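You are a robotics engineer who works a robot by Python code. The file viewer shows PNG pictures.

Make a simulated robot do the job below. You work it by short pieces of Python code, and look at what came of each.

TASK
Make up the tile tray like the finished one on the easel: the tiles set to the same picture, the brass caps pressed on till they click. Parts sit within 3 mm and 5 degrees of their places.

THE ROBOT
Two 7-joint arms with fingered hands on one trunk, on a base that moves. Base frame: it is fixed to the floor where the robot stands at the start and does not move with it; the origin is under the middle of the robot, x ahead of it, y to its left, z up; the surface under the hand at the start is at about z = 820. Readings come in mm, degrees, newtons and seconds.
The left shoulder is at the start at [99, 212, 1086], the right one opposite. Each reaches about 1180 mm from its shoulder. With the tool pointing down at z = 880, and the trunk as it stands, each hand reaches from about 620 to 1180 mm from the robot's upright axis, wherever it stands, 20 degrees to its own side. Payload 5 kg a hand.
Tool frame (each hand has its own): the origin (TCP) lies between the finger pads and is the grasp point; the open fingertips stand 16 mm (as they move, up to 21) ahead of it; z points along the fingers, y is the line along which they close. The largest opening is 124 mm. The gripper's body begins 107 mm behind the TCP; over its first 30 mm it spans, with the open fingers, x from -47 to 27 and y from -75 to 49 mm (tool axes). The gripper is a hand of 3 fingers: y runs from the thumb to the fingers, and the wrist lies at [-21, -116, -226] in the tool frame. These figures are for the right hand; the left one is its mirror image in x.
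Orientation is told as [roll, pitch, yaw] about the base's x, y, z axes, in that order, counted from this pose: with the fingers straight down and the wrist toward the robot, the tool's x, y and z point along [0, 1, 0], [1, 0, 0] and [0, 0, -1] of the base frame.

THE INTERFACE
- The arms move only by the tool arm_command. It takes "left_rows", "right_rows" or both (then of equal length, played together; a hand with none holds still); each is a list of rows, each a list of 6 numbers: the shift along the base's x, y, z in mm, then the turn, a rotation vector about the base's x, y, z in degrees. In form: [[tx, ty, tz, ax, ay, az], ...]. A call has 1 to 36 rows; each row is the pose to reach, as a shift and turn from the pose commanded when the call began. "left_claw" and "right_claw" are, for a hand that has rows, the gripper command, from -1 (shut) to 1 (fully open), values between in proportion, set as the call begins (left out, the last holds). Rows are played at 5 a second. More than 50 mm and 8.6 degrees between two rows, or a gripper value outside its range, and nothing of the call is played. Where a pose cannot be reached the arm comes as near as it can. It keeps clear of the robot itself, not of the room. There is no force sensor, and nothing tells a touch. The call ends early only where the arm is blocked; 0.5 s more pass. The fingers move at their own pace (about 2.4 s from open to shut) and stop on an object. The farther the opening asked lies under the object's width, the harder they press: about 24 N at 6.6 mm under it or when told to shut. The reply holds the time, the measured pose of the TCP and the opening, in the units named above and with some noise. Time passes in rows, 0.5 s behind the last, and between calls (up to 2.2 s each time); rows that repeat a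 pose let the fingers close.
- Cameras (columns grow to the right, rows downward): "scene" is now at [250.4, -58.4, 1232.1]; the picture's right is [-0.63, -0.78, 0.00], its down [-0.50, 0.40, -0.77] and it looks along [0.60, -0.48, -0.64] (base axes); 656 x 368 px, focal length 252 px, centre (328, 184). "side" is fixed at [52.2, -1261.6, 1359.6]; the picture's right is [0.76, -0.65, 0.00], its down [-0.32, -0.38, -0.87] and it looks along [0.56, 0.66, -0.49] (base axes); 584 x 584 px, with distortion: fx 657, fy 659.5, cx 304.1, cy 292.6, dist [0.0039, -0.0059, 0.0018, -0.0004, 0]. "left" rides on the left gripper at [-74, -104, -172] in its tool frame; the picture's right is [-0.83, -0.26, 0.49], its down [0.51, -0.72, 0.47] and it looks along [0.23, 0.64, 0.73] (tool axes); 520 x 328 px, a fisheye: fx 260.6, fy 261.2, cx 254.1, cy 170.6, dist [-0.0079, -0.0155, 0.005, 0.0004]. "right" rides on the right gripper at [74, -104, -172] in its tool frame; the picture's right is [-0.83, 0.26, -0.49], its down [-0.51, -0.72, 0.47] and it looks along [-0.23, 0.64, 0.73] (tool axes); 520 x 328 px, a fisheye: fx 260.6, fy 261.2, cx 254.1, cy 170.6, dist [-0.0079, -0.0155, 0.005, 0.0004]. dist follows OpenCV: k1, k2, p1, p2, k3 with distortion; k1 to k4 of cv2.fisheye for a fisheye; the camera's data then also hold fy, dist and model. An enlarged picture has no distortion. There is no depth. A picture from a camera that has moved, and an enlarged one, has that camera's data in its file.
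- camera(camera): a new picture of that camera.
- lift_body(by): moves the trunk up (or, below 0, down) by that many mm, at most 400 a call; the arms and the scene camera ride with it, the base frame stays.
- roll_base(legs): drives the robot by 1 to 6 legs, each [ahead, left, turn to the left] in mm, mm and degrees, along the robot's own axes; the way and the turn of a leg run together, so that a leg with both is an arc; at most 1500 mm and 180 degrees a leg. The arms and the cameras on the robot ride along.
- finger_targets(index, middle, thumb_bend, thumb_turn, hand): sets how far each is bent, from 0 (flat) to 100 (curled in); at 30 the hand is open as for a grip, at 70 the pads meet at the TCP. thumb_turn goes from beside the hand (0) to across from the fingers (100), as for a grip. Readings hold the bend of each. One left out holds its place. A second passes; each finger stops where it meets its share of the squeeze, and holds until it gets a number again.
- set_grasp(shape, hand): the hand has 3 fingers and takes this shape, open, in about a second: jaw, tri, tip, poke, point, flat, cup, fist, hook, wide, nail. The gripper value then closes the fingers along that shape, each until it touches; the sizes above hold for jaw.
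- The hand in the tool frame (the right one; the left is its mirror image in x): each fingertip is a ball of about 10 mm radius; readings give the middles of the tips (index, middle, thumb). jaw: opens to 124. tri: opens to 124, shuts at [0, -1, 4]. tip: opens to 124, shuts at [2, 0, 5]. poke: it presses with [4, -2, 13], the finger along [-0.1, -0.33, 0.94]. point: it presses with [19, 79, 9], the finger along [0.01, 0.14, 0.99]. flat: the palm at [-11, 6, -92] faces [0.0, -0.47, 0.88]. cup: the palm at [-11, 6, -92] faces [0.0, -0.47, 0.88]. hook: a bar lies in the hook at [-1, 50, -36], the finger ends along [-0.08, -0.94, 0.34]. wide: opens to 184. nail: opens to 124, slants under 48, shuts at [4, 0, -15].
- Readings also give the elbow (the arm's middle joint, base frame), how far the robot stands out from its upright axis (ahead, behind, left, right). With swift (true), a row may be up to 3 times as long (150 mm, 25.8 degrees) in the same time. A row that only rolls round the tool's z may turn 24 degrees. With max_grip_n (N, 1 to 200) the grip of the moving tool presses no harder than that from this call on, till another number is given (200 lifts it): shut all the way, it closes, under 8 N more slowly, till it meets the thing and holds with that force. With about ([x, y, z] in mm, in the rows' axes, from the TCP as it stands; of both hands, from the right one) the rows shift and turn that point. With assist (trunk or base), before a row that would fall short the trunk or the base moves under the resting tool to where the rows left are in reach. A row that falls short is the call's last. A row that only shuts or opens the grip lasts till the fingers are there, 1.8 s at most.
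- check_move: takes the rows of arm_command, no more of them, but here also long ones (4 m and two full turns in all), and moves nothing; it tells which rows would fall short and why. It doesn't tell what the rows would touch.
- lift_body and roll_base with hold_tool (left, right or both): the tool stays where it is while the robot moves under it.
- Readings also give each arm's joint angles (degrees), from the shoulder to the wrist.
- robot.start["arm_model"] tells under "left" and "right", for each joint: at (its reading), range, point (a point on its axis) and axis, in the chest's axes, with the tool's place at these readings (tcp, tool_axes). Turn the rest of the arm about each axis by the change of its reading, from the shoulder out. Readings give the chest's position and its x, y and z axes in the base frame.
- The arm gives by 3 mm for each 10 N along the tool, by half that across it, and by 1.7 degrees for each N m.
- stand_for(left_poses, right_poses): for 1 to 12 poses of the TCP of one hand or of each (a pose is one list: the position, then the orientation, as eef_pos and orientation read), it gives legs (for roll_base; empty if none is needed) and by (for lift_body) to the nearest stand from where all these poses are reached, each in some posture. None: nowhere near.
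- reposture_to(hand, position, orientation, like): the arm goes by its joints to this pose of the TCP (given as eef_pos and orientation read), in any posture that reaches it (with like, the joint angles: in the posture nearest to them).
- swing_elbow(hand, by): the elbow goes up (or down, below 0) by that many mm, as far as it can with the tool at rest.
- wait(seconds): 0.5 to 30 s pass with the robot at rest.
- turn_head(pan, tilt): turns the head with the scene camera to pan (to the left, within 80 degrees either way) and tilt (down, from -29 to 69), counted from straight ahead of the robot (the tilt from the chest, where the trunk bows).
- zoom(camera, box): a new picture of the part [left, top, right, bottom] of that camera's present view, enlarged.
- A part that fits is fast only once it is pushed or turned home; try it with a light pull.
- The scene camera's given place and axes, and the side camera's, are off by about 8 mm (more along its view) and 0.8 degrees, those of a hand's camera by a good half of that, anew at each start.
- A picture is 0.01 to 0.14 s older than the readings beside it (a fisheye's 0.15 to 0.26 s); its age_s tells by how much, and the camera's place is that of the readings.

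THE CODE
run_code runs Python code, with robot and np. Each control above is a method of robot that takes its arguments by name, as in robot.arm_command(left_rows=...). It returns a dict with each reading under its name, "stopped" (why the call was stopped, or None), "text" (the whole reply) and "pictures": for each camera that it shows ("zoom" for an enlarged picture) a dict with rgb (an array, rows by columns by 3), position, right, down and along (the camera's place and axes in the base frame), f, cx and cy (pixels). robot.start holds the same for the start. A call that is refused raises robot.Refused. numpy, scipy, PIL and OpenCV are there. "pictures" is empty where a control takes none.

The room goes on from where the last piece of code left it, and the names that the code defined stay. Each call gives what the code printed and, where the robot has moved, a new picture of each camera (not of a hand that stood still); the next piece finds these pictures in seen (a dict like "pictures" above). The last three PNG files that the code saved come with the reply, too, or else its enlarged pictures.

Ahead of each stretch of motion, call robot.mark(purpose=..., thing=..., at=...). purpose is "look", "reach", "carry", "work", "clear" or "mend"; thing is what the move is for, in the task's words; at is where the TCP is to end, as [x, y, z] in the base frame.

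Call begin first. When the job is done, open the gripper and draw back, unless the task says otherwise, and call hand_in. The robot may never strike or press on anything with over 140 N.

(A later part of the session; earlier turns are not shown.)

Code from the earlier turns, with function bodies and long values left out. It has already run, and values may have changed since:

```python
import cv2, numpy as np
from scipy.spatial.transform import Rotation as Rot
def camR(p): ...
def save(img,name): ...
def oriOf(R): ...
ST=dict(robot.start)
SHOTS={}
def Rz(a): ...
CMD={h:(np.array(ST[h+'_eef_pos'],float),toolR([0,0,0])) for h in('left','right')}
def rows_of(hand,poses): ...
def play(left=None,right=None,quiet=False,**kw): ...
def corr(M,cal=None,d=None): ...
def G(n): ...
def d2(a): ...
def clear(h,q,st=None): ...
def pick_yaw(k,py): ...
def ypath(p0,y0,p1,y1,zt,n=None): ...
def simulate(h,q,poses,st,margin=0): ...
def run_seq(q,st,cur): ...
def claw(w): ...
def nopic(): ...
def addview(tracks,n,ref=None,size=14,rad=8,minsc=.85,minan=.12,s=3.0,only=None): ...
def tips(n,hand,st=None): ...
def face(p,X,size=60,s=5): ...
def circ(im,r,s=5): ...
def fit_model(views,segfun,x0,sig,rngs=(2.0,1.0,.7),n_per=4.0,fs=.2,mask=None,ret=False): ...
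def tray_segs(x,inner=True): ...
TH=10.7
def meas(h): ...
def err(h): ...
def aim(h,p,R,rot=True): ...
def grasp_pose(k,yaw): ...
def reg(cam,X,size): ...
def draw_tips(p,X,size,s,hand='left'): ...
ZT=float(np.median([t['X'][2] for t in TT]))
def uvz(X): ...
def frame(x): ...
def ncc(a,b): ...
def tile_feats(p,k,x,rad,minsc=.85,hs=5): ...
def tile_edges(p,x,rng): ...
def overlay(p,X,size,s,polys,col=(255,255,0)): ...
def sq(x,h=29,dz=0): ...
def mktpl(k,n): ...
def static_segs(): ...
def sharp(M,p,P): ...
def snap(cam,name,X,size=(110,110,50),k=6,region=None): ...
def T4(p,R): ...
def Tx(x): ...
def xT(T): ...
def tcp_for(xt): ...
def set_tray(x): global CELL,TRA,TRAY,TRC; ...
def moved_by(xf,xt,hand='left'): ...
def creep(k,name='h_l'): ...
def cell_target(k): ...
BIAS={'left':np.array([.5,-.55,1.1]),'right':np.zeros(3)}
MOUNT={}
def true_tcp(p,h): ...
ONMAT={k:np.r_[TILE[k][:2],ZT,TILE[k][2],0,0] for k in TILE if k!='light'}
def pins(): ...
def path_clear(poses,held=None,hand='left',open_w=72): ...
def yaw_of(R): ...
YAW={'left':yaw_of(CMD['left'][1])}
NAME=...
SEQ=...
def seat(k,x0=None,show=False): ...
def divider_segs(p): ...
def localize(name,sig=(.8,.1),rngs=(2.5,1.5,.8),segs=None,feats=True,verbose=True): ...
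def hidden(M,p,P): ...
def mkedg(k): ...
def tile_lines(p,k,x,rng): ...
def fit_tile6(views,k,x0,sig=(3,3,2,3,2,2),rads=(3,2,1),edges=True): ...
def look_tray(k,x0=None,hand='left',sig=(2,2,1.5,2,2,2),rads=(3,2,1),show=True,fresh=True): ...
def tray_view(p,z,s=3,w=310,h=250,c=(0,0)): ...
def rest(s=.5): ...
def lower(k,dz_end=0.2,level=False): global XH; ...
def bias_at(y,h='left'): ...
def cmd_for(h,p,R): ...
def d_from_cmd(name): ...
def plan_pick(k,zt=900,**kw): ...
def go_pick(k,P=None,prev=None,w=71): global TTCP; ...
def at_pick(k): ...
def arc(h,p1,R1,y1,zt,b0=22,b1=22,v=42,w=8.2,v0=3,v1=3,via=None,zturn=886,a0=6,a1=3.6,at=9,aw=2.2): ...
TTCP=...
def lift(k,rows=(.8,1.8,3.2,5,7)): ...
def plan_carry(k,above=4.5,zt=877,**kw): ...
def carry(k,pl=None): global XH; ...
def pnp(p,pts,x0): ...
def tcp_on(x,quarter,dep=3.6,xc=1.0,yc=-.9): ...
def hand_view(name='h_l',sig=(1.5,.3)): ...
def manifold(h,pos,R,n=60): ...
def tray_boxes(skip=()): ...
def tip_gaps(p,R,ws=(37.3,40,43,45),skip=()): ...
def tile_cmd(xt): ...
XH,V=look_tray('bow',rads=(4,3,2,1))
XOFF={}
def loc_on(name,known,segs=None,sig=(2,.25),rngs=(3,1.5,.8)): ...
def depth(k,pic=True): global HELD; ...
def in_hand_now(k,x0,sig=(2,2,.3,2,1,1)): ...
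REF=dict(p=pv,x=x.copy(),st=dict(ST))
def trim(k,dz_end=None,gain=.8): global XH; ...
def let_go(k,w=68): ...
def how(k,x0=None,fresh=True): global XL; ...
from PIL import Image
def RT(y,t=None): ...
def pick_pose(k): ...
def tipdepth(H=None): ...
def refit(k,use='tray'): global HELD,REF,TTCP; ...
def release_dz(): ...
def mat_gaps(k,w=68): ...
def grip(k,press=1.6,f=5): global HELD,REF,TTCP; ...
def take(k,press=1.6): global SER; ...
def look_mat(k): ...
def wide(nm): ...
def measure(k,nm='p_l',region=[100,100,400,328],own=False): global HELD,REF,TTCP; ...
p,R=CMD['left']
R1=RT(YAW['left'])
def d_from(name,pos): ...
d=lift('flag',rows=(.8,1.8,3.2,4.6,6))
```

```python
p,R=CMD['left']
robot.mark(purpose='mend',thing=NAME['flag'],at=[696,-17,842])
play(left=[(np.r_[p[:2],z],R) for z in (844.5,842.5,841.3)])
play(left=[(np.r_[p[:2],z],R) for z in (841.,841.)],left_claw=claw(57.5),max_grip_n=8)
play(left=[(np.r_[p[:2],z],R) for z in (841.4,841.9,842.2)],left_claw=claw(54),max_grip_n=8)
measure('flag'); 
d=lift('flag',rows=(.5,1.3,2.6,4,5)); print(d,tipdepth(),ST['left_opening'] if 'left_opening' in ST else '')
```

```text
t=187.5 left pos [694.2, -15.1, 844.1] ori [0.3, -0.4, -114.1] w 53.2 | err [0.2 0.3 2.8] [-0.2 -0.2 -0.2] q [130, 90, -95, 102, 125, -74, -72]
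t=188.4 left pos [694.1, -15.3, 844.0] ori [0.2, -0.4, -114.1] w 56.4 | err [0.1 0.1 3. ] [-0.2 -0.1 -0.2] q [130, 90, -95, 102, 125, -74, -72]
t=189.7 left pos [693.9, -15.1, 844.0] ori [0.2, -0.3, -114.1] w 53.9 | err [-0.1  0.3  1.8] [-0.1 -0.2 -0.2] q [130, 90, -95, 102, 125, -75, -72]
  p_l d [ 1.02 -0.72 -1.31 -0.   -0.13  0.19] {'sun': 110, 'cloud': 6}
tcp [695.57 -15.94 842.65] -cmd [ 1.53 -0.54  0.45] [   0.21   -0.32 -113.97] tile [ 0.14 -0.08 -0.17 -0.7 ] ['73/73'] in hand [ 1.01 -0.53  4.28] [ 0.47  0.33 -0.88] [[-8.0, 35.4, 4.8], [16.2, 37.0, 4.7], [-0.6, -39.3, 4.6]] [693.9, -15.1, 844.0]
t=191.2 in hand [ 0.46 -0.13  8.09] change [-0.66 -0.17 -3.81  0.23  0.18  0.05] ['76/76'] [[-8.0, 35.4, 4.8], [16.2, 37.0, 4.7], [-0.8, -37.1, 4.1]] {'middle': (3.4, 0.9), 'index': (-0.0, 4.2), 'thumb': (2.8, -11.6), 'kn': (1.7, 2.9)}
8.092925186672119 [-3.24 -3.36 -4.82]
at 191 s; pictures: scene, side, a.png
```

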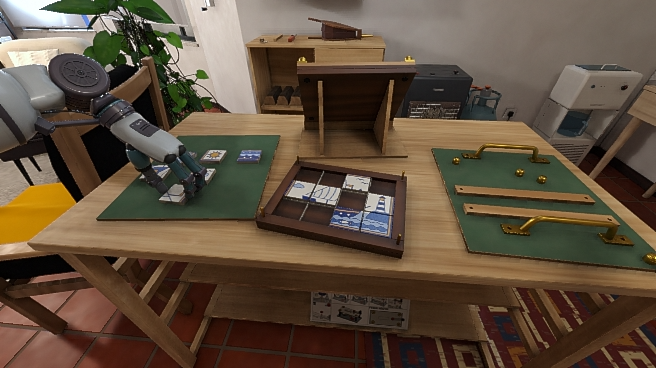

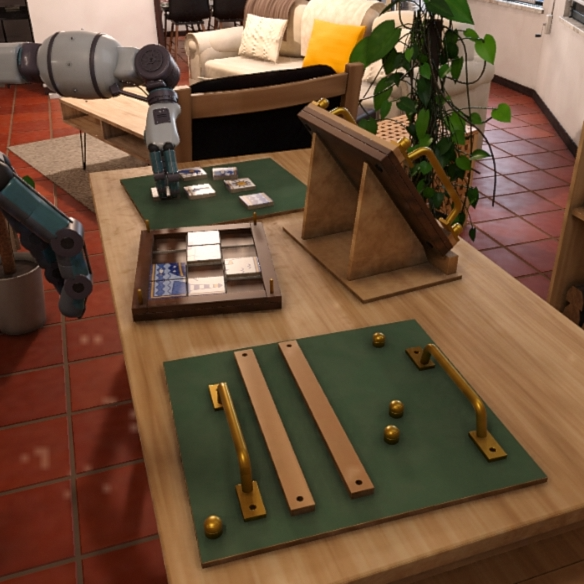

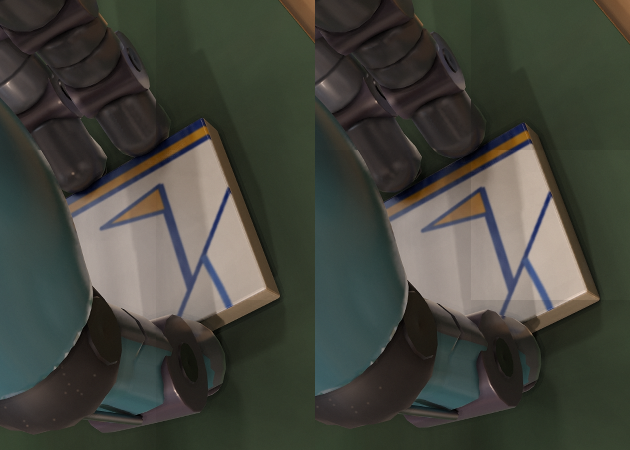

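```python
def d_from_true(name,p,R):
    M=SHOTS[name]; h=M['cam']; t,C=MOUNT[h]; q=corr(M,d=np.zeros(6)); Cq=camR(q); Cw=C@R.T
    return np.r_[Cq@(p+R@t-q['position']),np.degrees(Rot.from_matrix(Cq@Cw.T).as_rotvec())]
_dfc=d_from_cmd; ZFLOORTCP=[None]
def d_from_cmd(name):
    M=SHOTS[name]; h=M['cam']; p,R=CMD[h]; b=bias_at(yaw_of(R))[0] if h=='left' else BIAS[h]; p=p+b
    if ZFLOORTCP[0] is not None and h=='left': p[2]=max(p[2],ZFLOORTCP[0])
    return d_from_true(name,p,R)
ZFLOORTCP[0]=842.2
p,R=CMD['left']; R1=RT(YAW['left'],1.0)
robot.mark(purpose='mend',thing=NAME['flag'],at=[696,-17,842])
play(left=[(np.r_[p[:2],z],RT(YAW['left'],t)) for z,t in ((847.2,0),(846,.5),(843.5,1),(841.3,1),(840.2,1))],left_claw=claw(60),max_grip_n=8); rest()
measure('flag')
c=np.r_[ONMAT['flag'][:2],840]
V=[snap('scene','t_sc',c,(130,130,60)),snap('side','t_sd',c,(130,130,60))]
save(np.hstack([overlay(v,c,130,5,[]) for v in V]),'a.png')
```

```text
t=192.7 left pos [693.9, -17.0, 844.2] ori [0.0, 0.5, -113.9] w 59.1 | err [-0.1 -1.6  4. ] [-0.5  0.2 -0. ] q [129, 90, -95, 102, 124, -75, -71]
  p_l d [ 1.32 -0.36 -1.03  0.21 -0.22 -0.07] {'sun': 110, 'cloud': 6}
tcp [695.15 -16.34 843.12] -cmd [ 1.11 -0.93  2.92] [   0.06    0.7  -113.84] tile [-0.77 -1.62 -0.47 -0.42] ['73/74'] in hand [1.03 0.8  5.04] [ 0.3   0.23 -2.31] [[-7.0, 37.4, 4.6], [15.9, 38.5, 5.0], [-0.6, -41.2, 3.7]] [694.0, -16.7, 844.6]
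at 193 s; pictures: scene, left, side, a.png
```

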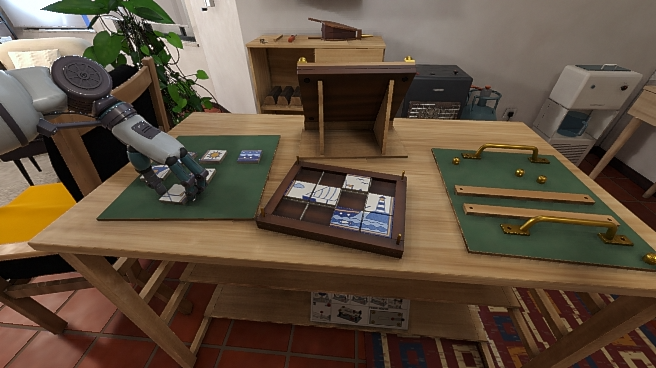

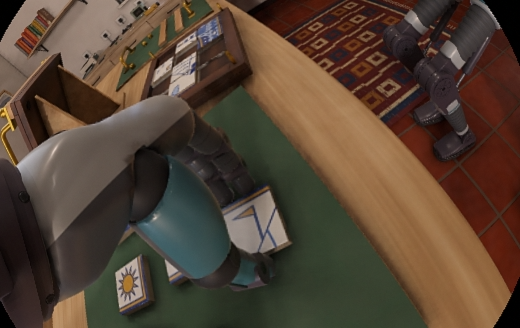

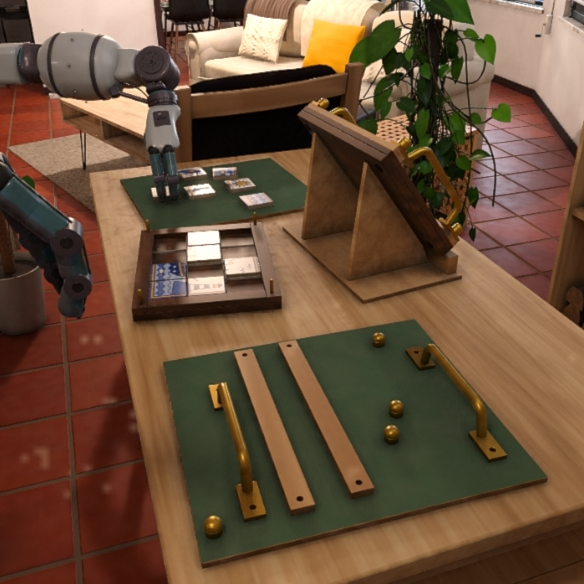

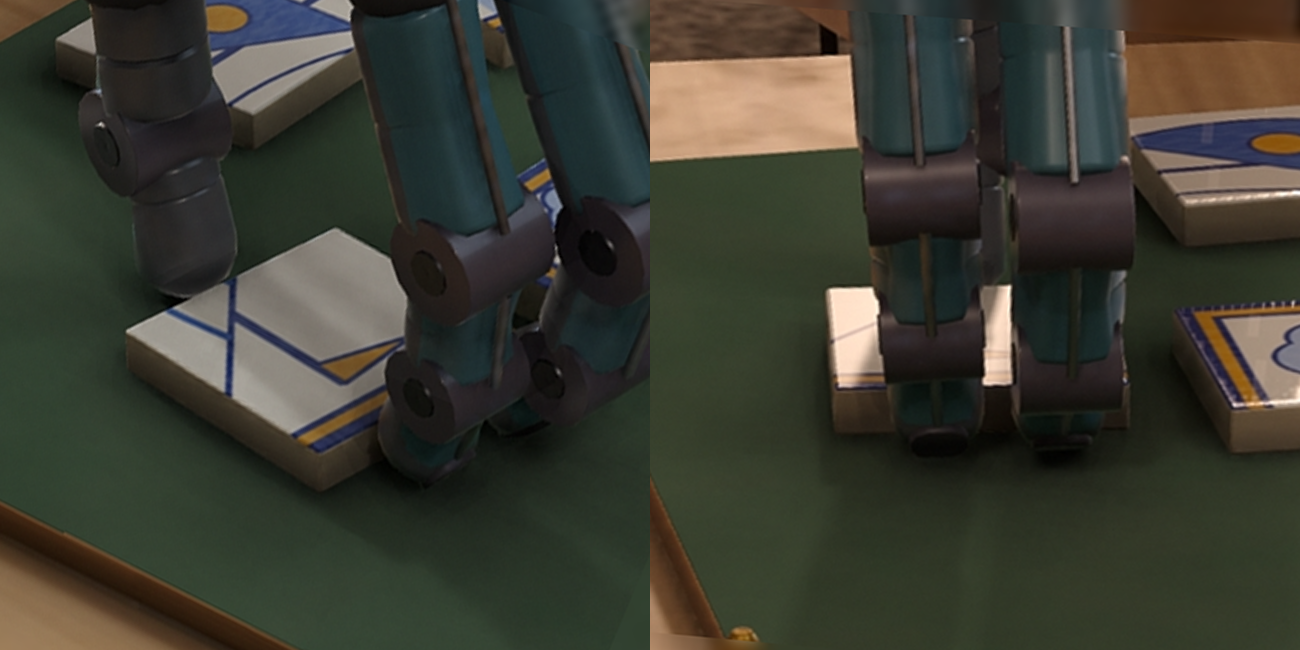

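```python
tpos,tR=TTCP; W=np.array(ST['left_fingertips'])@tR.T+tpos; print(W.round(1))
def ballring(p,c,r=10):
    a=c-p['position']; a/=np.linalg.norm(a); e1=np.cross(a,[0,0,1]); e1/=np.linalg.norm(e1); e2=np.cross(a,e1); t=np.linspace(0,2*np.pi,40)
    return c+r*(np.outer(np.cos(t),e1)+np.outer(np.sin(t),e2))
xq=REF['x'].copy(); xq[2]=ZT
ims=[]
for v in (G('t_sc'),G('t_sd'),REF['p']):
    ims.append(overlay(v,c,120,6,[sq(xq)]+[(ballring(v,w),(0,255,255)) for w in W]))
save(np.hstack(ims),'a.png')
```

```text
[[673.7 -47.7 838.1]
 [694.2 -57.9 837.7]
 [711.3  21.6 839.9]]
at 193 s; pictures: none, as the robot has not moved
```

```python
print([i.shape for i in ims])
Image.fromarray(np.hstack(ims)).save('ov.png')
```

```text
[(720, 720, 3), (720, 720, 3), (720, 720, 3)]
at 193 s; pictures: none, as the robot has not moved
```

```python
for i,im in enumerate(ims): save(im,f'ov{i}.png')
```

```text
at 193 s; pictures: ov0.png, ov1.png, ov2.png
```

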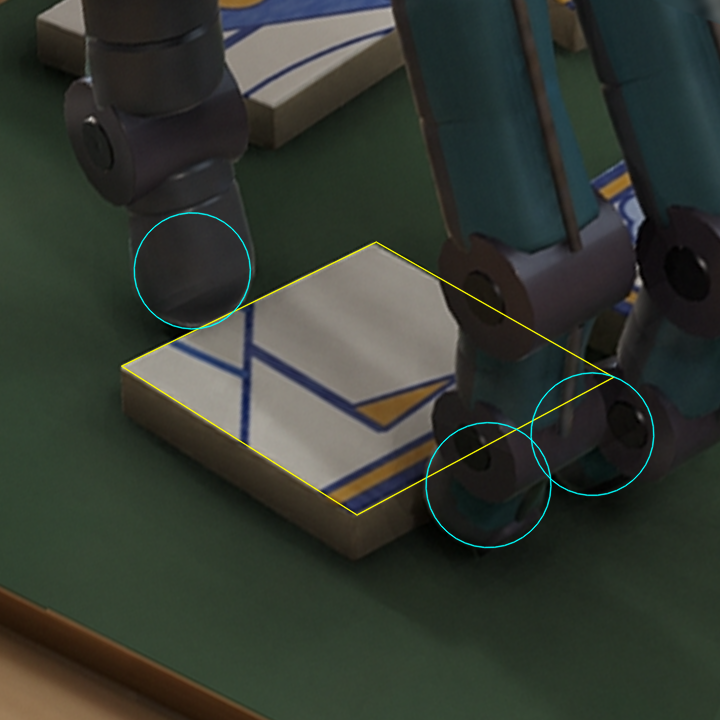

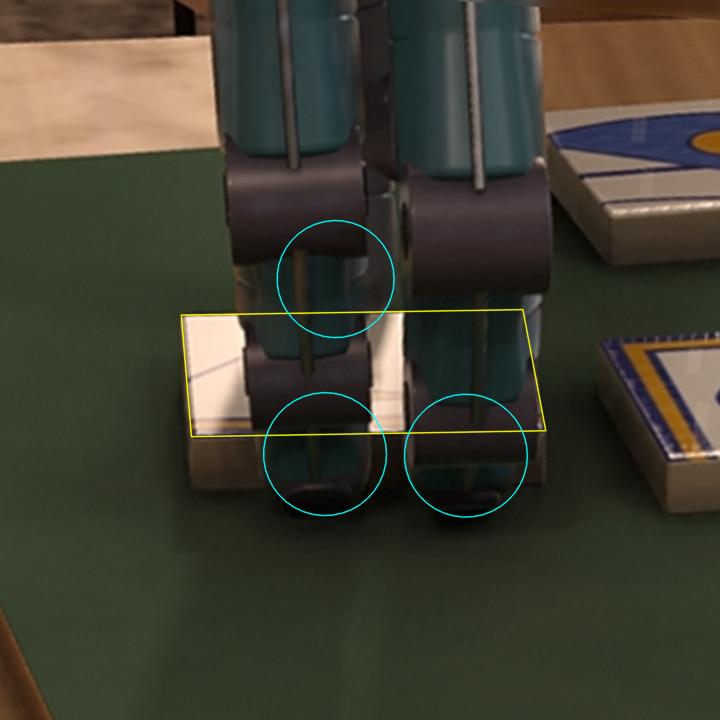

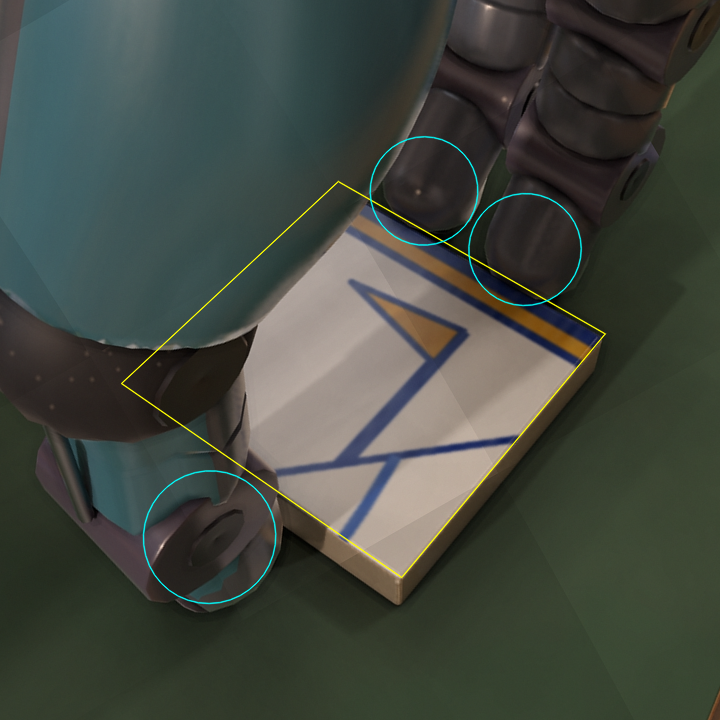

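```python
TILT=-.35
ONMAT['flag'][:4]=[REF['x'][0]+.2,REF['x'][1]+.3,ZT,REF['x'][3]]
p,R=CMD['left']; y=YAW['left']; R1=RT(y); p=p+d2(y)*.8
robot.mark(purpose='mend',thing=NAME['flag'],at=[696,-17,842])
play(left=[(np.r_[p[:2],z],RT(y,t)) for z,t in ((842,.3),(842.2,TILT),(841.6,TILT),(841.6,TILT),(842,TILT))],left_claw=claw(44),max_grip_n=5)
measure('flag'); nopic()
def plan_hop(k,onto,back=12):
    """from the mat onto the top of a neighbour"""
    xo=ONMAT[onto]; y0=YAW['left']; y1=xo[3]+90*round((y0-xo[3])/90); ex=d2(y1+90); s=np.sign((ONMAT[k][:3]-xo[:3])@ex)
    xt=np.r_[(xo[:3]+ex*s*back)[:2],ZT+TH,REF['x'][3]+(y1-y0),0,0]; p1,R1=tcp_for(xt); y1=y0+((yaw_of(R1)-y0+180)%360-180)
    b=bias_at(y1)[0]-bias_at(y0)[0]+np.r_[(TTCP[0]-CMD['left'][0])[:2],0]; p1=p1-b; p1[2]=CMD['left'][0][2]+.4+TH+.4
    P=arc('left',p1,RT(y1),y1,p1[2]+5,v=24,w=6,v0=.8,v1=1.5,a0=2.5,a1=2,at=5,aw=1.8,b0=3,b1=3,zturn=p1[2]+2)
    return P,xt,y1
hp=plan_hop('flag','cloud'); print(np.array([np.r_[p,yaw_of(R)] for p,R in hp[0]]).round(1),hp[1])
```

```text
t=194.4 left pos [694.3, -17.4, 844.1] ori [-0.1, -0.2, -114.0] w 54.8 | err [ 0.6 -1.3  2.1] [ 0.2  0.  -0.1] q [129, 90, -95, 102, 125, -75, -72]
  p_l d [ 0.29 -0.18  0.04 -0.01 -0.04  0.04] {'sun': 110, 'cloud': 6}
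tcp [695.83 -17.51 842.22] -cmd [ 2.11 -1.37  0.22] [   0.06   -0.36 -113.9 ] tile [ 0.42 -0.76 -0.5   0.08] ['75/75'] in hand [0.7  0.08 4.18] [ 0.52  0.45 -0.76] [[-9.1, 35.7, 4.8], [15.9, 36.8, 4.2], [-0.6, -38.4, 3.0]] [694.3, -17.4, 844.1]
[[ 693.7  -16.1  843.  -113.9]
 [ 693.7  -16.1  846.  -113.9]
 [ 693.7  -16.1  851.3 -113.9]
 [ 694.1  -16.4  857.3 -113.9]
 [ 698.1  -19.3  858.5 -113.7]
 [ 706.   -25.1  858.5 -113. ]
 [ 717.6  -33.6  858.5 -110.8]
 [ 729.7  -42.5  858.5 -108.4]
 [ 738.1  -48.7  858.5 -107.6]
 [ 742.7  -52.   857.8 -107.4]
 [ 743.2  -52.4  855.  -107.4]
 [ 743.2  -52.4  853.5 -107.4]] [ 745.88  -53.92  849.24 -108.08    0.      0.  ]
at 194 s; pictures: scene, left, side, n.png
```

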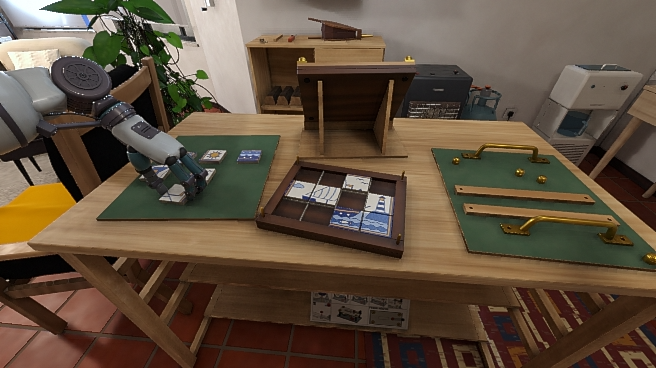

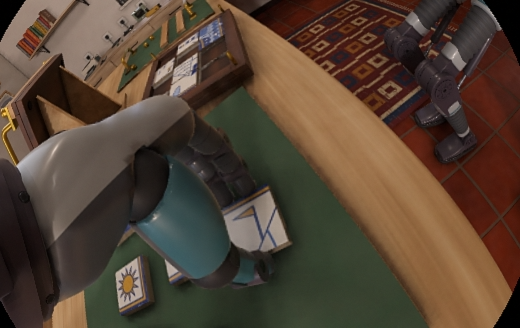

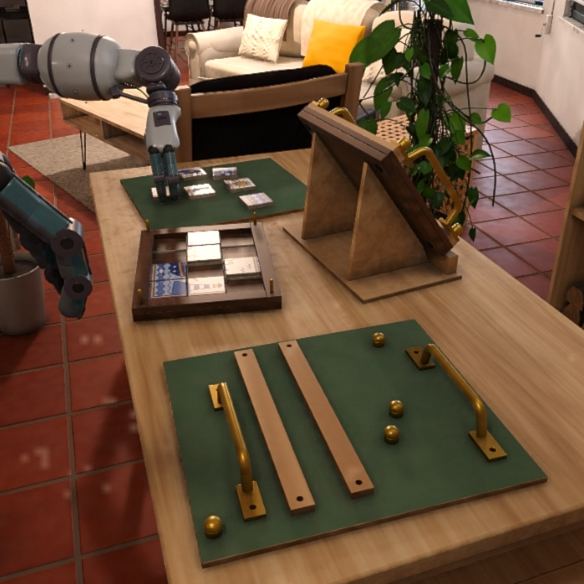

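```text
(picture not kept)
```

```python
SER=[]
robot.mark(purpose='mend',thing=NAME['flag'],at=[746,-54,853])
play(left=hp[0]); YAW['left']=hp[2]
d=depth('flag'); print(d,tipdepth())
```

```text
t=197.0 left pos [743.7, -52.9, 854.4] ori [0.0, -0.3, -107.7] w 54.5 | err [ 0.5 -0.5  0.9] [ 0.  -0.  -0.3] q [128, 84, -92, 96, 124, -72, -66]
t=197.0 in hand [0.73 0.22 4.43] change [-0.02 -0.14 -0.25 -0.13  0.29 -0.54] ['75/75'] [[-9.1, 35.7, 4.8], [16.0, 37.0, 4.9], [-0.6, -38.4, 3.0]] {'middle': None, 'index': (8.3, -3.1), 'thumb': (9.6, -22.5), 'kn': (3.2, -2.0)}
4.433464170259299 [ 0.53  0.23 -1.2 ]
at 197 s; pictures: scene, left, side, a.png
```

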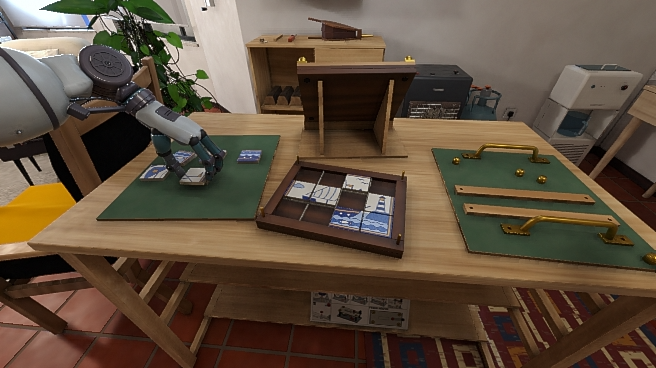

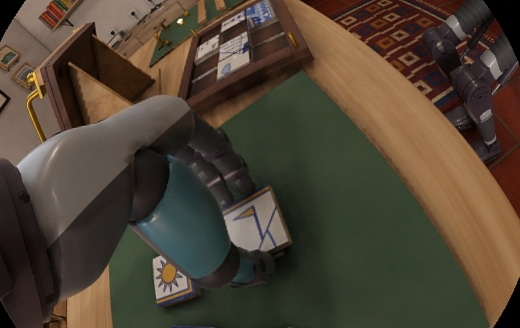

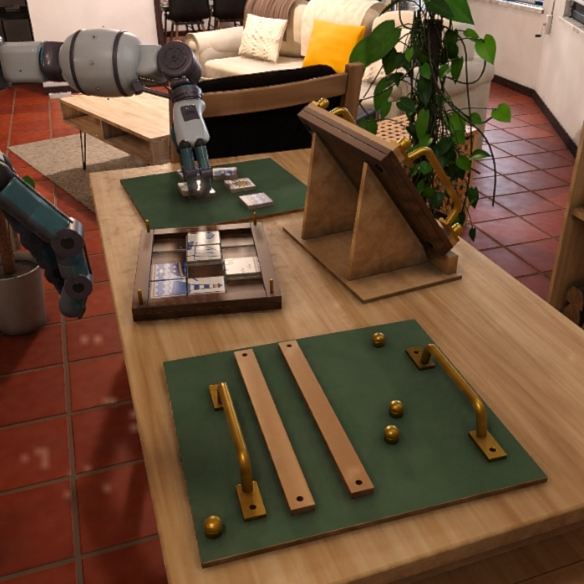

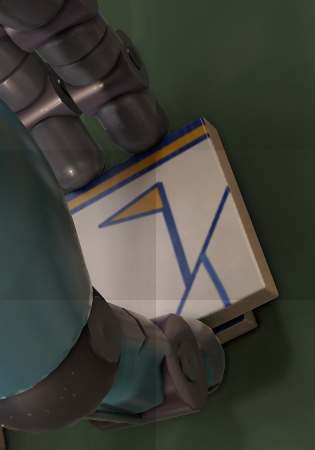

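```python
def deepen(k,dz=2.3):
    p,R=CMD['left']; robot.mark(purpose='reach',thing=NAME[k],at=(p-[0,0,dz]).round().tolist())
    play(left=[(p,R),(p-[0,0,dz/2],R)],left_claw=claw(60),quiet=True)
    play(left=[(p-[0,0,dz],R)]*3,left_claw=claw(44),max_grip_n=5,quiet=True)
    d=depth(k); print('tip depth',tipdepth()); return d
ZFLOORTCP[0]=None
d=deepen('flag')
pl=plan_carry('flag',via=[680,-235],zt=877)
print(np.array([np.r_[p,yaw_of(R)] for p,R in pl[0]]).round(1))
```

```text
t=199.2 in hand [0.64 0.37 3.16] change [-0.16 -0.23  1.03  0.2   0.15 -0.16] ['74/74'] [[-8.6, 36.3, 5.4], [15.7, 36.9, 4.0], [0.0, -38.1, 2.5]] {'middle': None, 'index': (9.8, -7.1), 'thumb': (5.0, -18.9), 'kn': (2.0, -3.8)}
tip depth [1.66 1.52 0.17]
flag 21 rows, to yaw -30.2 pins 10.7 sim (array([131.18,  55.12, -94.94, 120.03,  56.16, -76.41,  74.97]), 0.3, 64, 200, 15)
[[ 743.2  -52.4  854.4 -107.4]
 [ 743.2  -52.4  860.7 -107.4]
 [ 742.7  -53.7  870.4 -107.3]
 [ 739.9  -61.7  876.4 -106.5]
 [ 734.8  -76.7  877.  -104.3]
 [ 727.7  -97.2  877.   -99.2]
 [ 718.7 -123.1  877.   -92.4]
 [ 709.  -151.1  877.   -85.1]
 [ 699.5 -179.2  877.   -77.7]
 [ 690.1 -207.4  877.   -70.4]
 [ 680.9 -235.7  877.   -63. ]
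 [ 672.  -264.   877.   -55.7]
 [ 663.5 -292.4  877.   -48.3]
 [ 655.4 -320.1  877.   -41.2]
 [ 648.9 -342.7  877.   -35.3]
 [ 643.9 -359.9  877.   -32. ]
 [ 640.6 -371.4  876.4  -30.7]
 [ 639.1 -376.5  872.4  -30.3]
 [ 639.1 -376.6  868.   -30.2]
 [ 639.1 -376.6  865.7  -30.2]
 [ 639.1 -376.6  865.7  -30.2]]
at 199 s; pictures: scene, side, a.png
```

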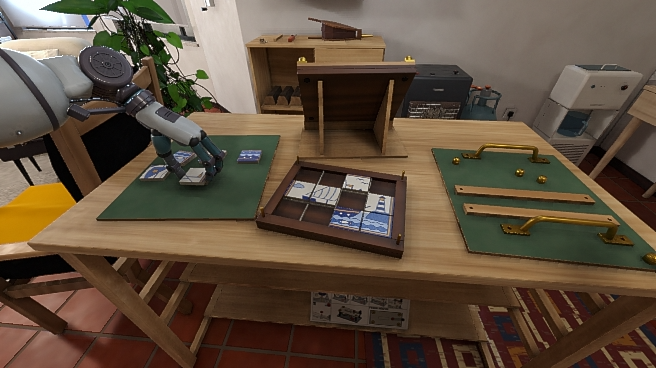

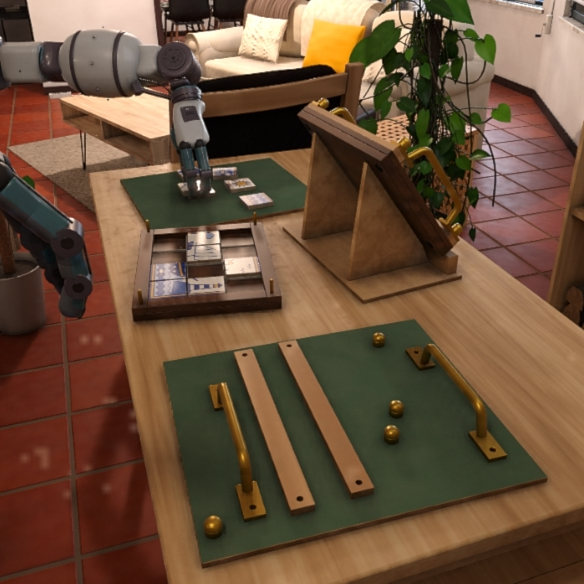

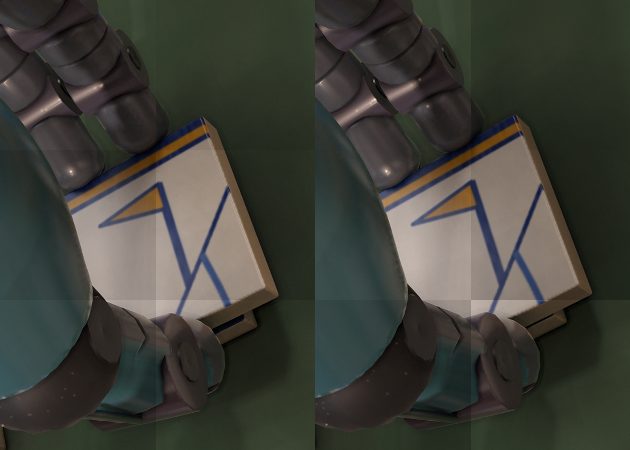

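```python
carry('flag',pl); print(tipdepth(),release_dz())
```

```text
t=203.5 left pos [640.4, -376.9, 867.8] ori [0.2, -0.5, -30.1] w 54.3 | err [ 1.3 -0.3  2.1] [-0.2 -0.3  0.1] q [132, 55, -97, 120, 56, -75, 76]
t=204.0 in hand [0.7  0.27 4.08] change [-0.07 -0.17  0.1   0.3   0.48  0.54] ['77/77'] [[-8.6, 36.3, 5.4], [15.7, 36.9, 4.0], [-1.7, -38.5, 4.0]] {'middle': (6.3, -4.4), 'index': (-5.5, -4.5), 'thumb': None, 'kn': (-3.0, -4.8)}
  h_l d [-0.54  0.64 -0.52  0.28 -0.1  -0.06] rim [53 53  0  0  9 24  5  8] div 1 of 1 feats 78
expected [-0.49  0.53 15.51] 0.06 [0.63 0.66]
  hand camera off u,v,z [-0.55  0.62 15.35] yaw 0.04 tilt [0.58 0.57] ['77/77'] [[14, 1, 0, 4]]
  head+side off u,v,z [-0.28  0.3  15.28] yaw 0.33 tilt [1.23 0.17] ['46/47', '40/43'] [[11, 1, 14, 9], [14, 3, 14, 4]]
flag off u,v,z [-0.41  0.41 15.26] yaw 0.11 tilt [1.29 0.14] ['70/77', '43/47', '33/43'] [[13, 1, 0, 3], [11, 0, 14, 9], [14, 2, 14, 4]]
true-cmd [1.27 0.08 0.16]
[ 0.83  0.99 -0.99] 11.690000000000001
at 204 s; pictures: scene, left, side, a.png
```

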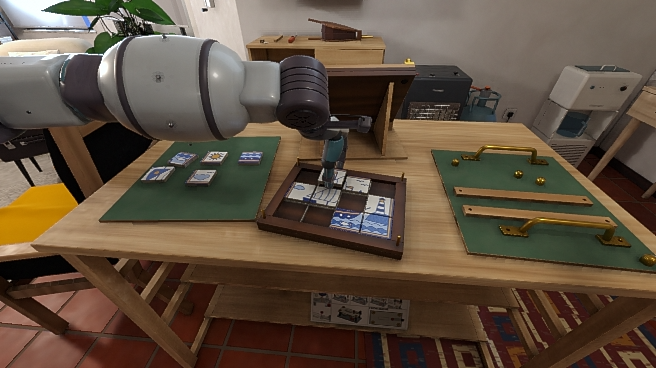

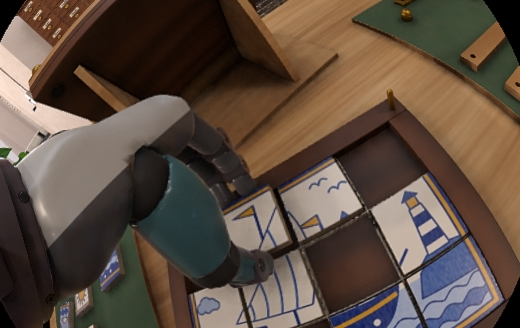

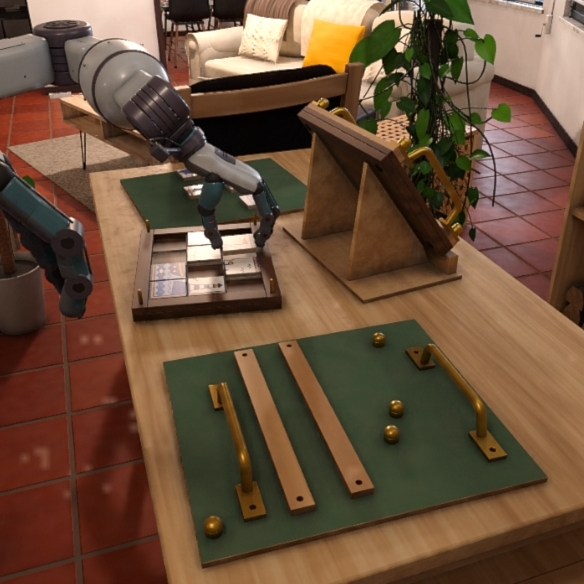

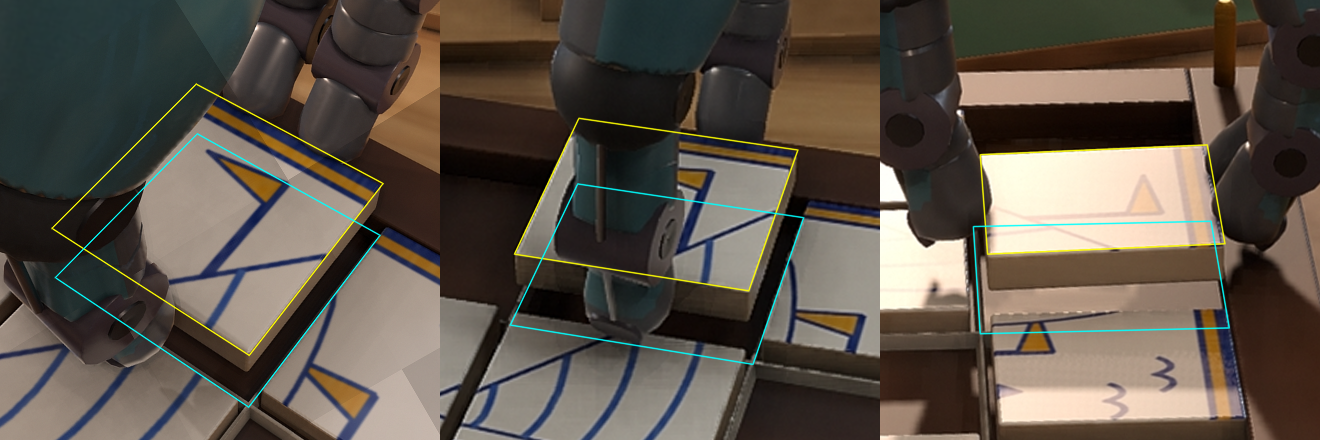

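```python
XH[4:]=[.9,.35]
lower('flag',dz_end=release_dz()-.2,level=True)
```

```text
t=205.1 left pos [639.3, -377.9, 863.6] ori [-0.2, 1.0, -30.3] w 53.3 | err [ 0.4 -1.   1.7] [ 0.3 -0.2  0. ] q [132, 55, -97, 119, 57, -75, 75]
[[-8.6, 36.3, 5.4], [15.7, 36.9, 4.0], [-1.7, -38.5, 4.0]]
  h_l d [ 0.75 -0.82 -0.15 -0.02 -0.27  0.12] rim [54 53  0  0  7 40  0  8] div 0 of 0 feats 78
expected [ 0.42  0.67 11.65] 0.02 [-0.78  0.24]
  hand camera off u,v,z [ 0.62  0.55 11.42] yaw 0.43 tilt [-0.37  0.2 ] ['77/77'] [[13, 1, 0, 5]]
  head+side off u,v,z [ 0.68  0.36 11.41] yaw 0.39 tilt [-0.04 -0.16] ['46/47', '54/56'] [[11, 1, 14, 10], [14, 3, 14, 4]]
flag off u,v,z [ 0.67  0.43 11.42] yaw 0.36 tilt [-0.06 -0.16] ['77/77', '46/46', '52/56'] [[13, 1, 0, 5], [11, 1, 14, 10], [14, 2, 14, 4]]
true-cmd [ 1.22 -0.5   0.05]
at 206 s; pictures: scene, left, side, a.png
```

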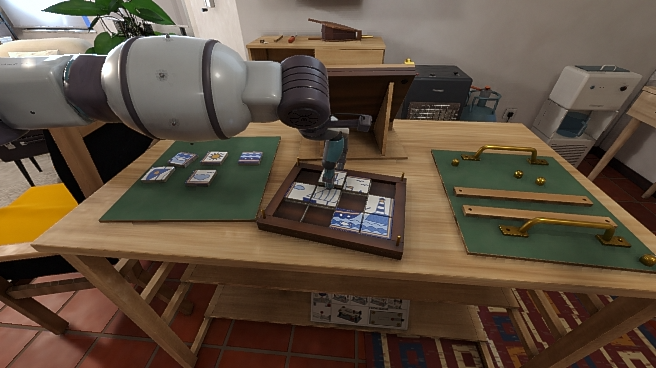

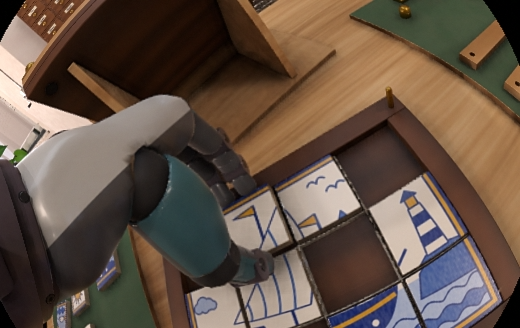

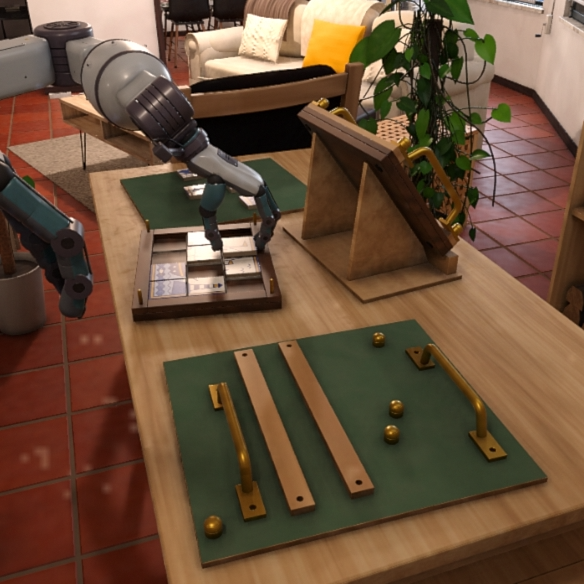

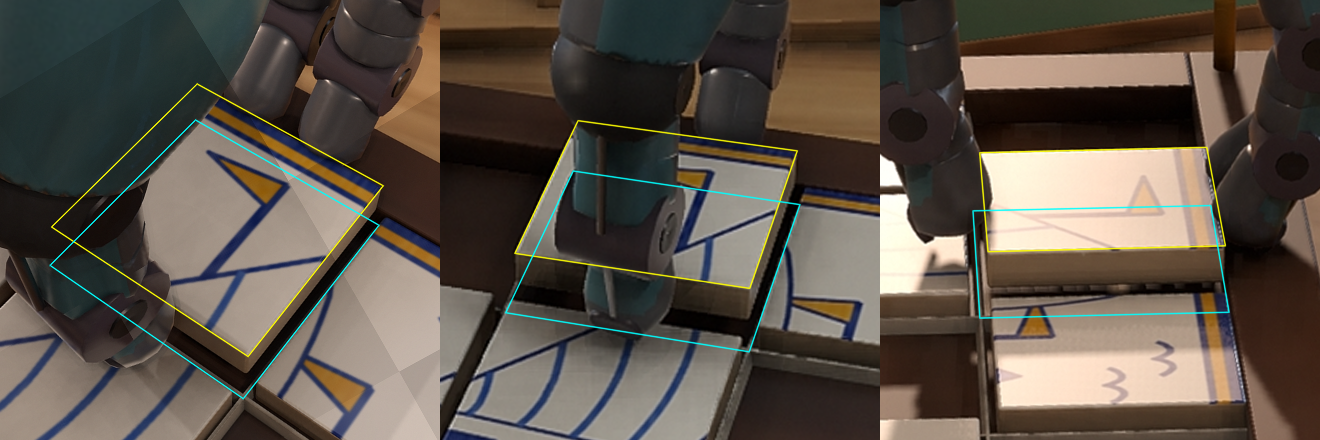

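```python
trim('flag',dz_end=11.5,gain=.8)
```

```text
t=206.2 left pos [640.5, -376.5, 862.6] ori [-0.1, 1.0, -30.6] w 53.3 | err [ 1.4 -0.1  0.6] [ 0.4 -0.2  0. ] q [132, 55, -97, 119, 57, -74, 74]
  h_l d [ 0.33 -0.12 -0.01  0.06 -0.18  0.28] rim [53 53  0  0  8 21  1  9] div 0 of 0 feats 79
expected [-0.52  0.49 11.5 ] -0.46 [-0.79  0.25]
  hand camera off u,v,z [-0.32  0.34 11.26] yaw -0.04 tilt [-0.38  0.23] ['77/77'] [[13, 1, 0, 5]]
  head+side off u,v,z [-0.29  0.16 11.22] yaw -0.15 tilt [-0.05 -0.17] ['48/48', '51/55'] [[11, 1, 13, 11], [14, 2, 14, 5]]
flag off u,v,z [-0.29  0.23 11.23] yaw -0.16 tilt [-0.05 -0.15] ['77/77', '48/48', '51/56'] [[13, 1, 0, 5], [11, 1, 13, 11], [14, 0, 14, 5]]
true-cmd [ 1.36 -0.11 -0.18]
at 207 s; pictures: scene, side, a.png
```

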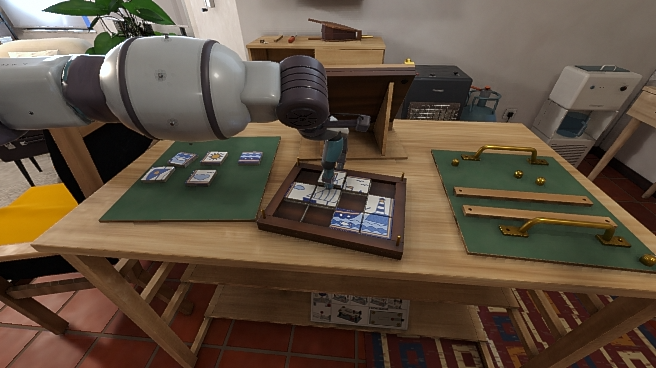

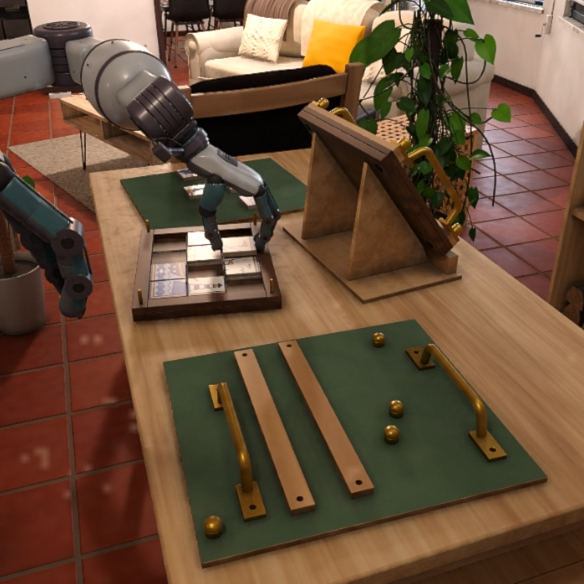

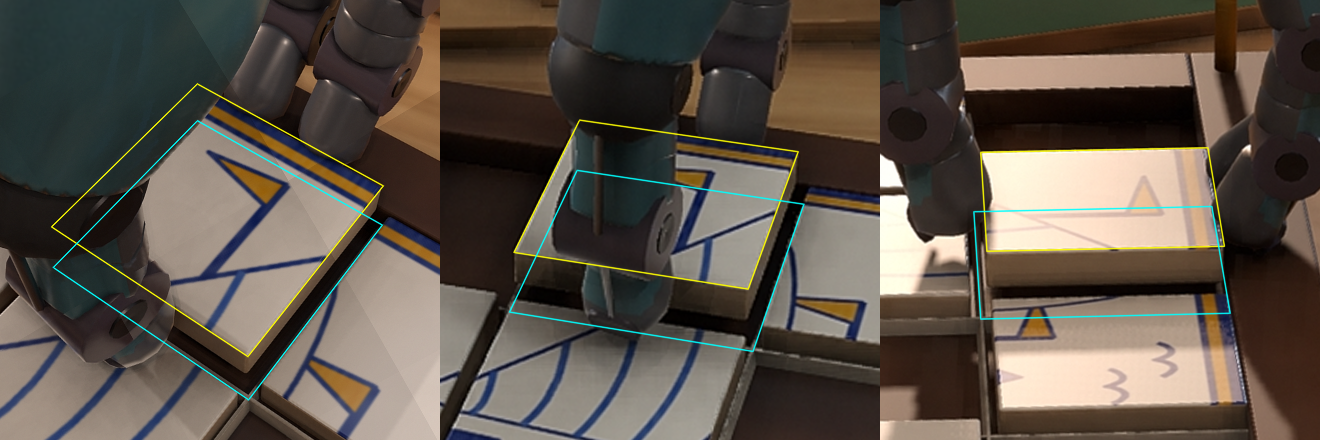

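```python
print(let_go('flag'))
```

```text
flag lies off u,v,z [-0.26  0.44  0.23] yaw -0.01 tilt [ 0.11 -0.52] ['83/83', '56/56', '45/64'] [[13, 0, 0, 5], [10, 1, 6, 9], [14, 0, 14, 0]]
True
at 208 s; pictures: scene, left, side, a.png
```

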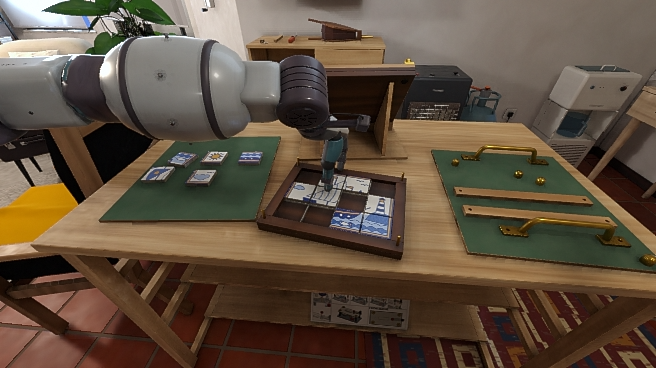

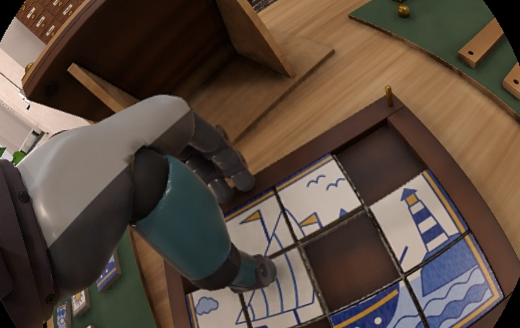

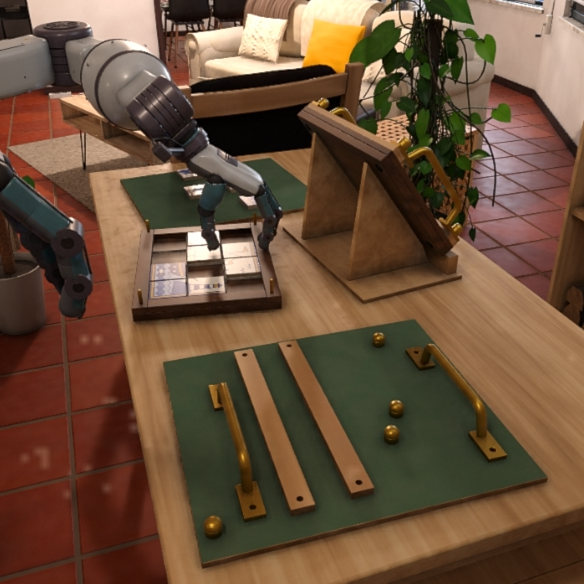

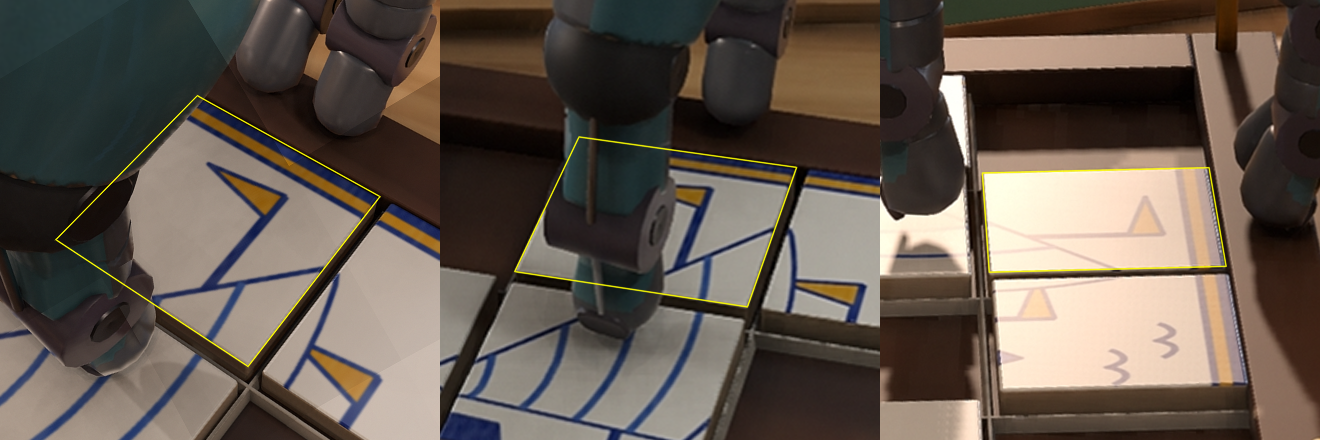

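```python
ZC=842.4
def pick_pose(k):
    y=ONMAT[k][3]; y+=90*round((SEQ[k][0]-y)/90); w=bias_at(y)[1]
    return np.r_[ONMAT[k][:2],ZC]+d2(y)*.3-d2(y+90)*XOFF.get(k,.5)+Rz(y)@np.r_[w[2:],0],RT(y),y
def at_pick(k):
    snap('left','p_l',None,region=[100,20,500,328]); p=loc_on('p_l',ONMAT,sig=(2,.25),rngs=(4,3,1.5,.8)); tpos,tR=true_tcp(p,'left'); g=pick_pose(k)
    x,inf=fit_tile6([p],k,ONMAT[k],sig=(3,3,3,3,.1,.1),rads=(3,2,1)); H=np.linalg.inv(T4(tpos,tR))@Tx(x)
    print('true tcp - wanted',(tpos-g[0]).round(2),'ori',oriOf(tR).round(1),'true - cmd',(tpos-CMD['left'][0]).round(2),'tile',(x-ONMAT[k])[:4].round(2),'in hand',H[:3,3].round(2),ST['left_fingertips'])
    return tpos,tR,overlay(p,ONMAT[k][:3],120,3,[sq(ONMAT[k])])
def pinch(k,shift=(0,0)):
    p,R=CMD['left']; c=p[2]+float(np.clip(ZC-TTCP[0][2],-3,1.5)); y=YAW['left']; q=p+d2(y+90)*shift[0]+d2(y)*shift[1]
    robot.mark(purpose='reach',thing=NAME[k],at=pick_pose(k)[0].round().tolist())
    play(left=[(np.r_[q[:2],c+d],R) for d in(.3,-.1,-.6,-.8,-.8,-.4)],left_claw=claw(44),max_grip_n=5)
    ZFLOORTCP[0]=842.2; measure(k,region=[100,20,500,328],own=len(ONMAT)<3); ZFLOORTCP[0]=None; nopic()
def chk(P,h='left'):
    r=robot.check_move(**{h+'_rows':rows_of(h,P)}); print(r['text'].split('\n')[0][:400]); return 'every row is in reach' in r['text']
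print(mat_gaps('sun'))
P=plan_pick('sun',zt=894)[1:]; print(np.array([np.r_[p,yaw_of(R)] for p,R in P]).round(1))
if chk(P): go_pick('sun',P,prev='flag',w=68)
```

```text
{'cloud': array([96.8, 97.3,  9.5])}
sun 20 rows, pins 10.1 sim (array([131.63,  81.58, -98.78, 105.19,  62.78, -59.56,  48.74]), 0.2, 41, 193, 4)
[[ 639.1 -376.4  866.   -30.6]
 [ 639.1 -376.4  875.1  -30.6]
 [ 641.  -373.7  887.8  -30.6]
 [ 649.3 -361.9  893.8  -30.5]
 [ 663.3 -342.1  894.   -29.8]
 [ 682.1 -315.5  894.   -28.6]
 [ 704.8 -283.2  894.   -27. ]
 [ 728.1 -250.3  894.   -25.5]
 [ 751.3 -217.4  894.   -23.9]
 [ 774.6 -184.4  894.   -22.4]
 [ 797.7 -151.6  894.   -20.9]
 [ 817.7 -123.3  894.   -19.5]
 [ 832.9 -101.8  894.   -18.7]
 [ 842.9  -87.6  890.   -18.5]
 [ 846.9  -81.9  876.8  -18.5]
 [ 847.1  -81.7  863.6  -18.5]
 [ 847.1  -81.7  853.7  -18.5]
 [ 847.1  -81.7  847.1  -18.5]
 [ 847.1  -81.7  843.5  -18.5]]
every row is in reach
t=211.9 left pos [847.2, -82.2, 844.5] ori [0.3, -0.5, -18.5] w 66.2 | err [ 0.1 -0.5  1. ] [ 0.2 -0.2 -0. ] q [129, 82, -96, 105, 62, -60, 49]
tray moved [ 0.04 -0.14 -0.04 -0.  ] 848 / 923
flag lies off u,v,z [-0.27  0.38  0.23] yaw 0.04 tilt [ 0.38 -0.26] ['84/84', '84/84'] [[10, 0, 14, 14], [4, 2, 13, 5]]
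  p_l d [-0.08  0.98 -0.29  0.19 -0.17  0.14] {'fishc': 31, 'sun': 82, 'hull': 110, 'cloud': 30}
true tcp - wanted [0.18 0.76 0.9 ] ori [  0.2  -0.6 -18.6] true - cmd [ 0.72  0.61 -0.21] tile [ 0.86  0.2  -1.14 -0.19] in hand [-1.05  1.23  5.91] [[-9.0, 42.9, 4.6], [15.1, 43.6, 5.3], [0.0, -44.9, 4.0]]
at 212 s; pictures: scene, left, side, a.png
```

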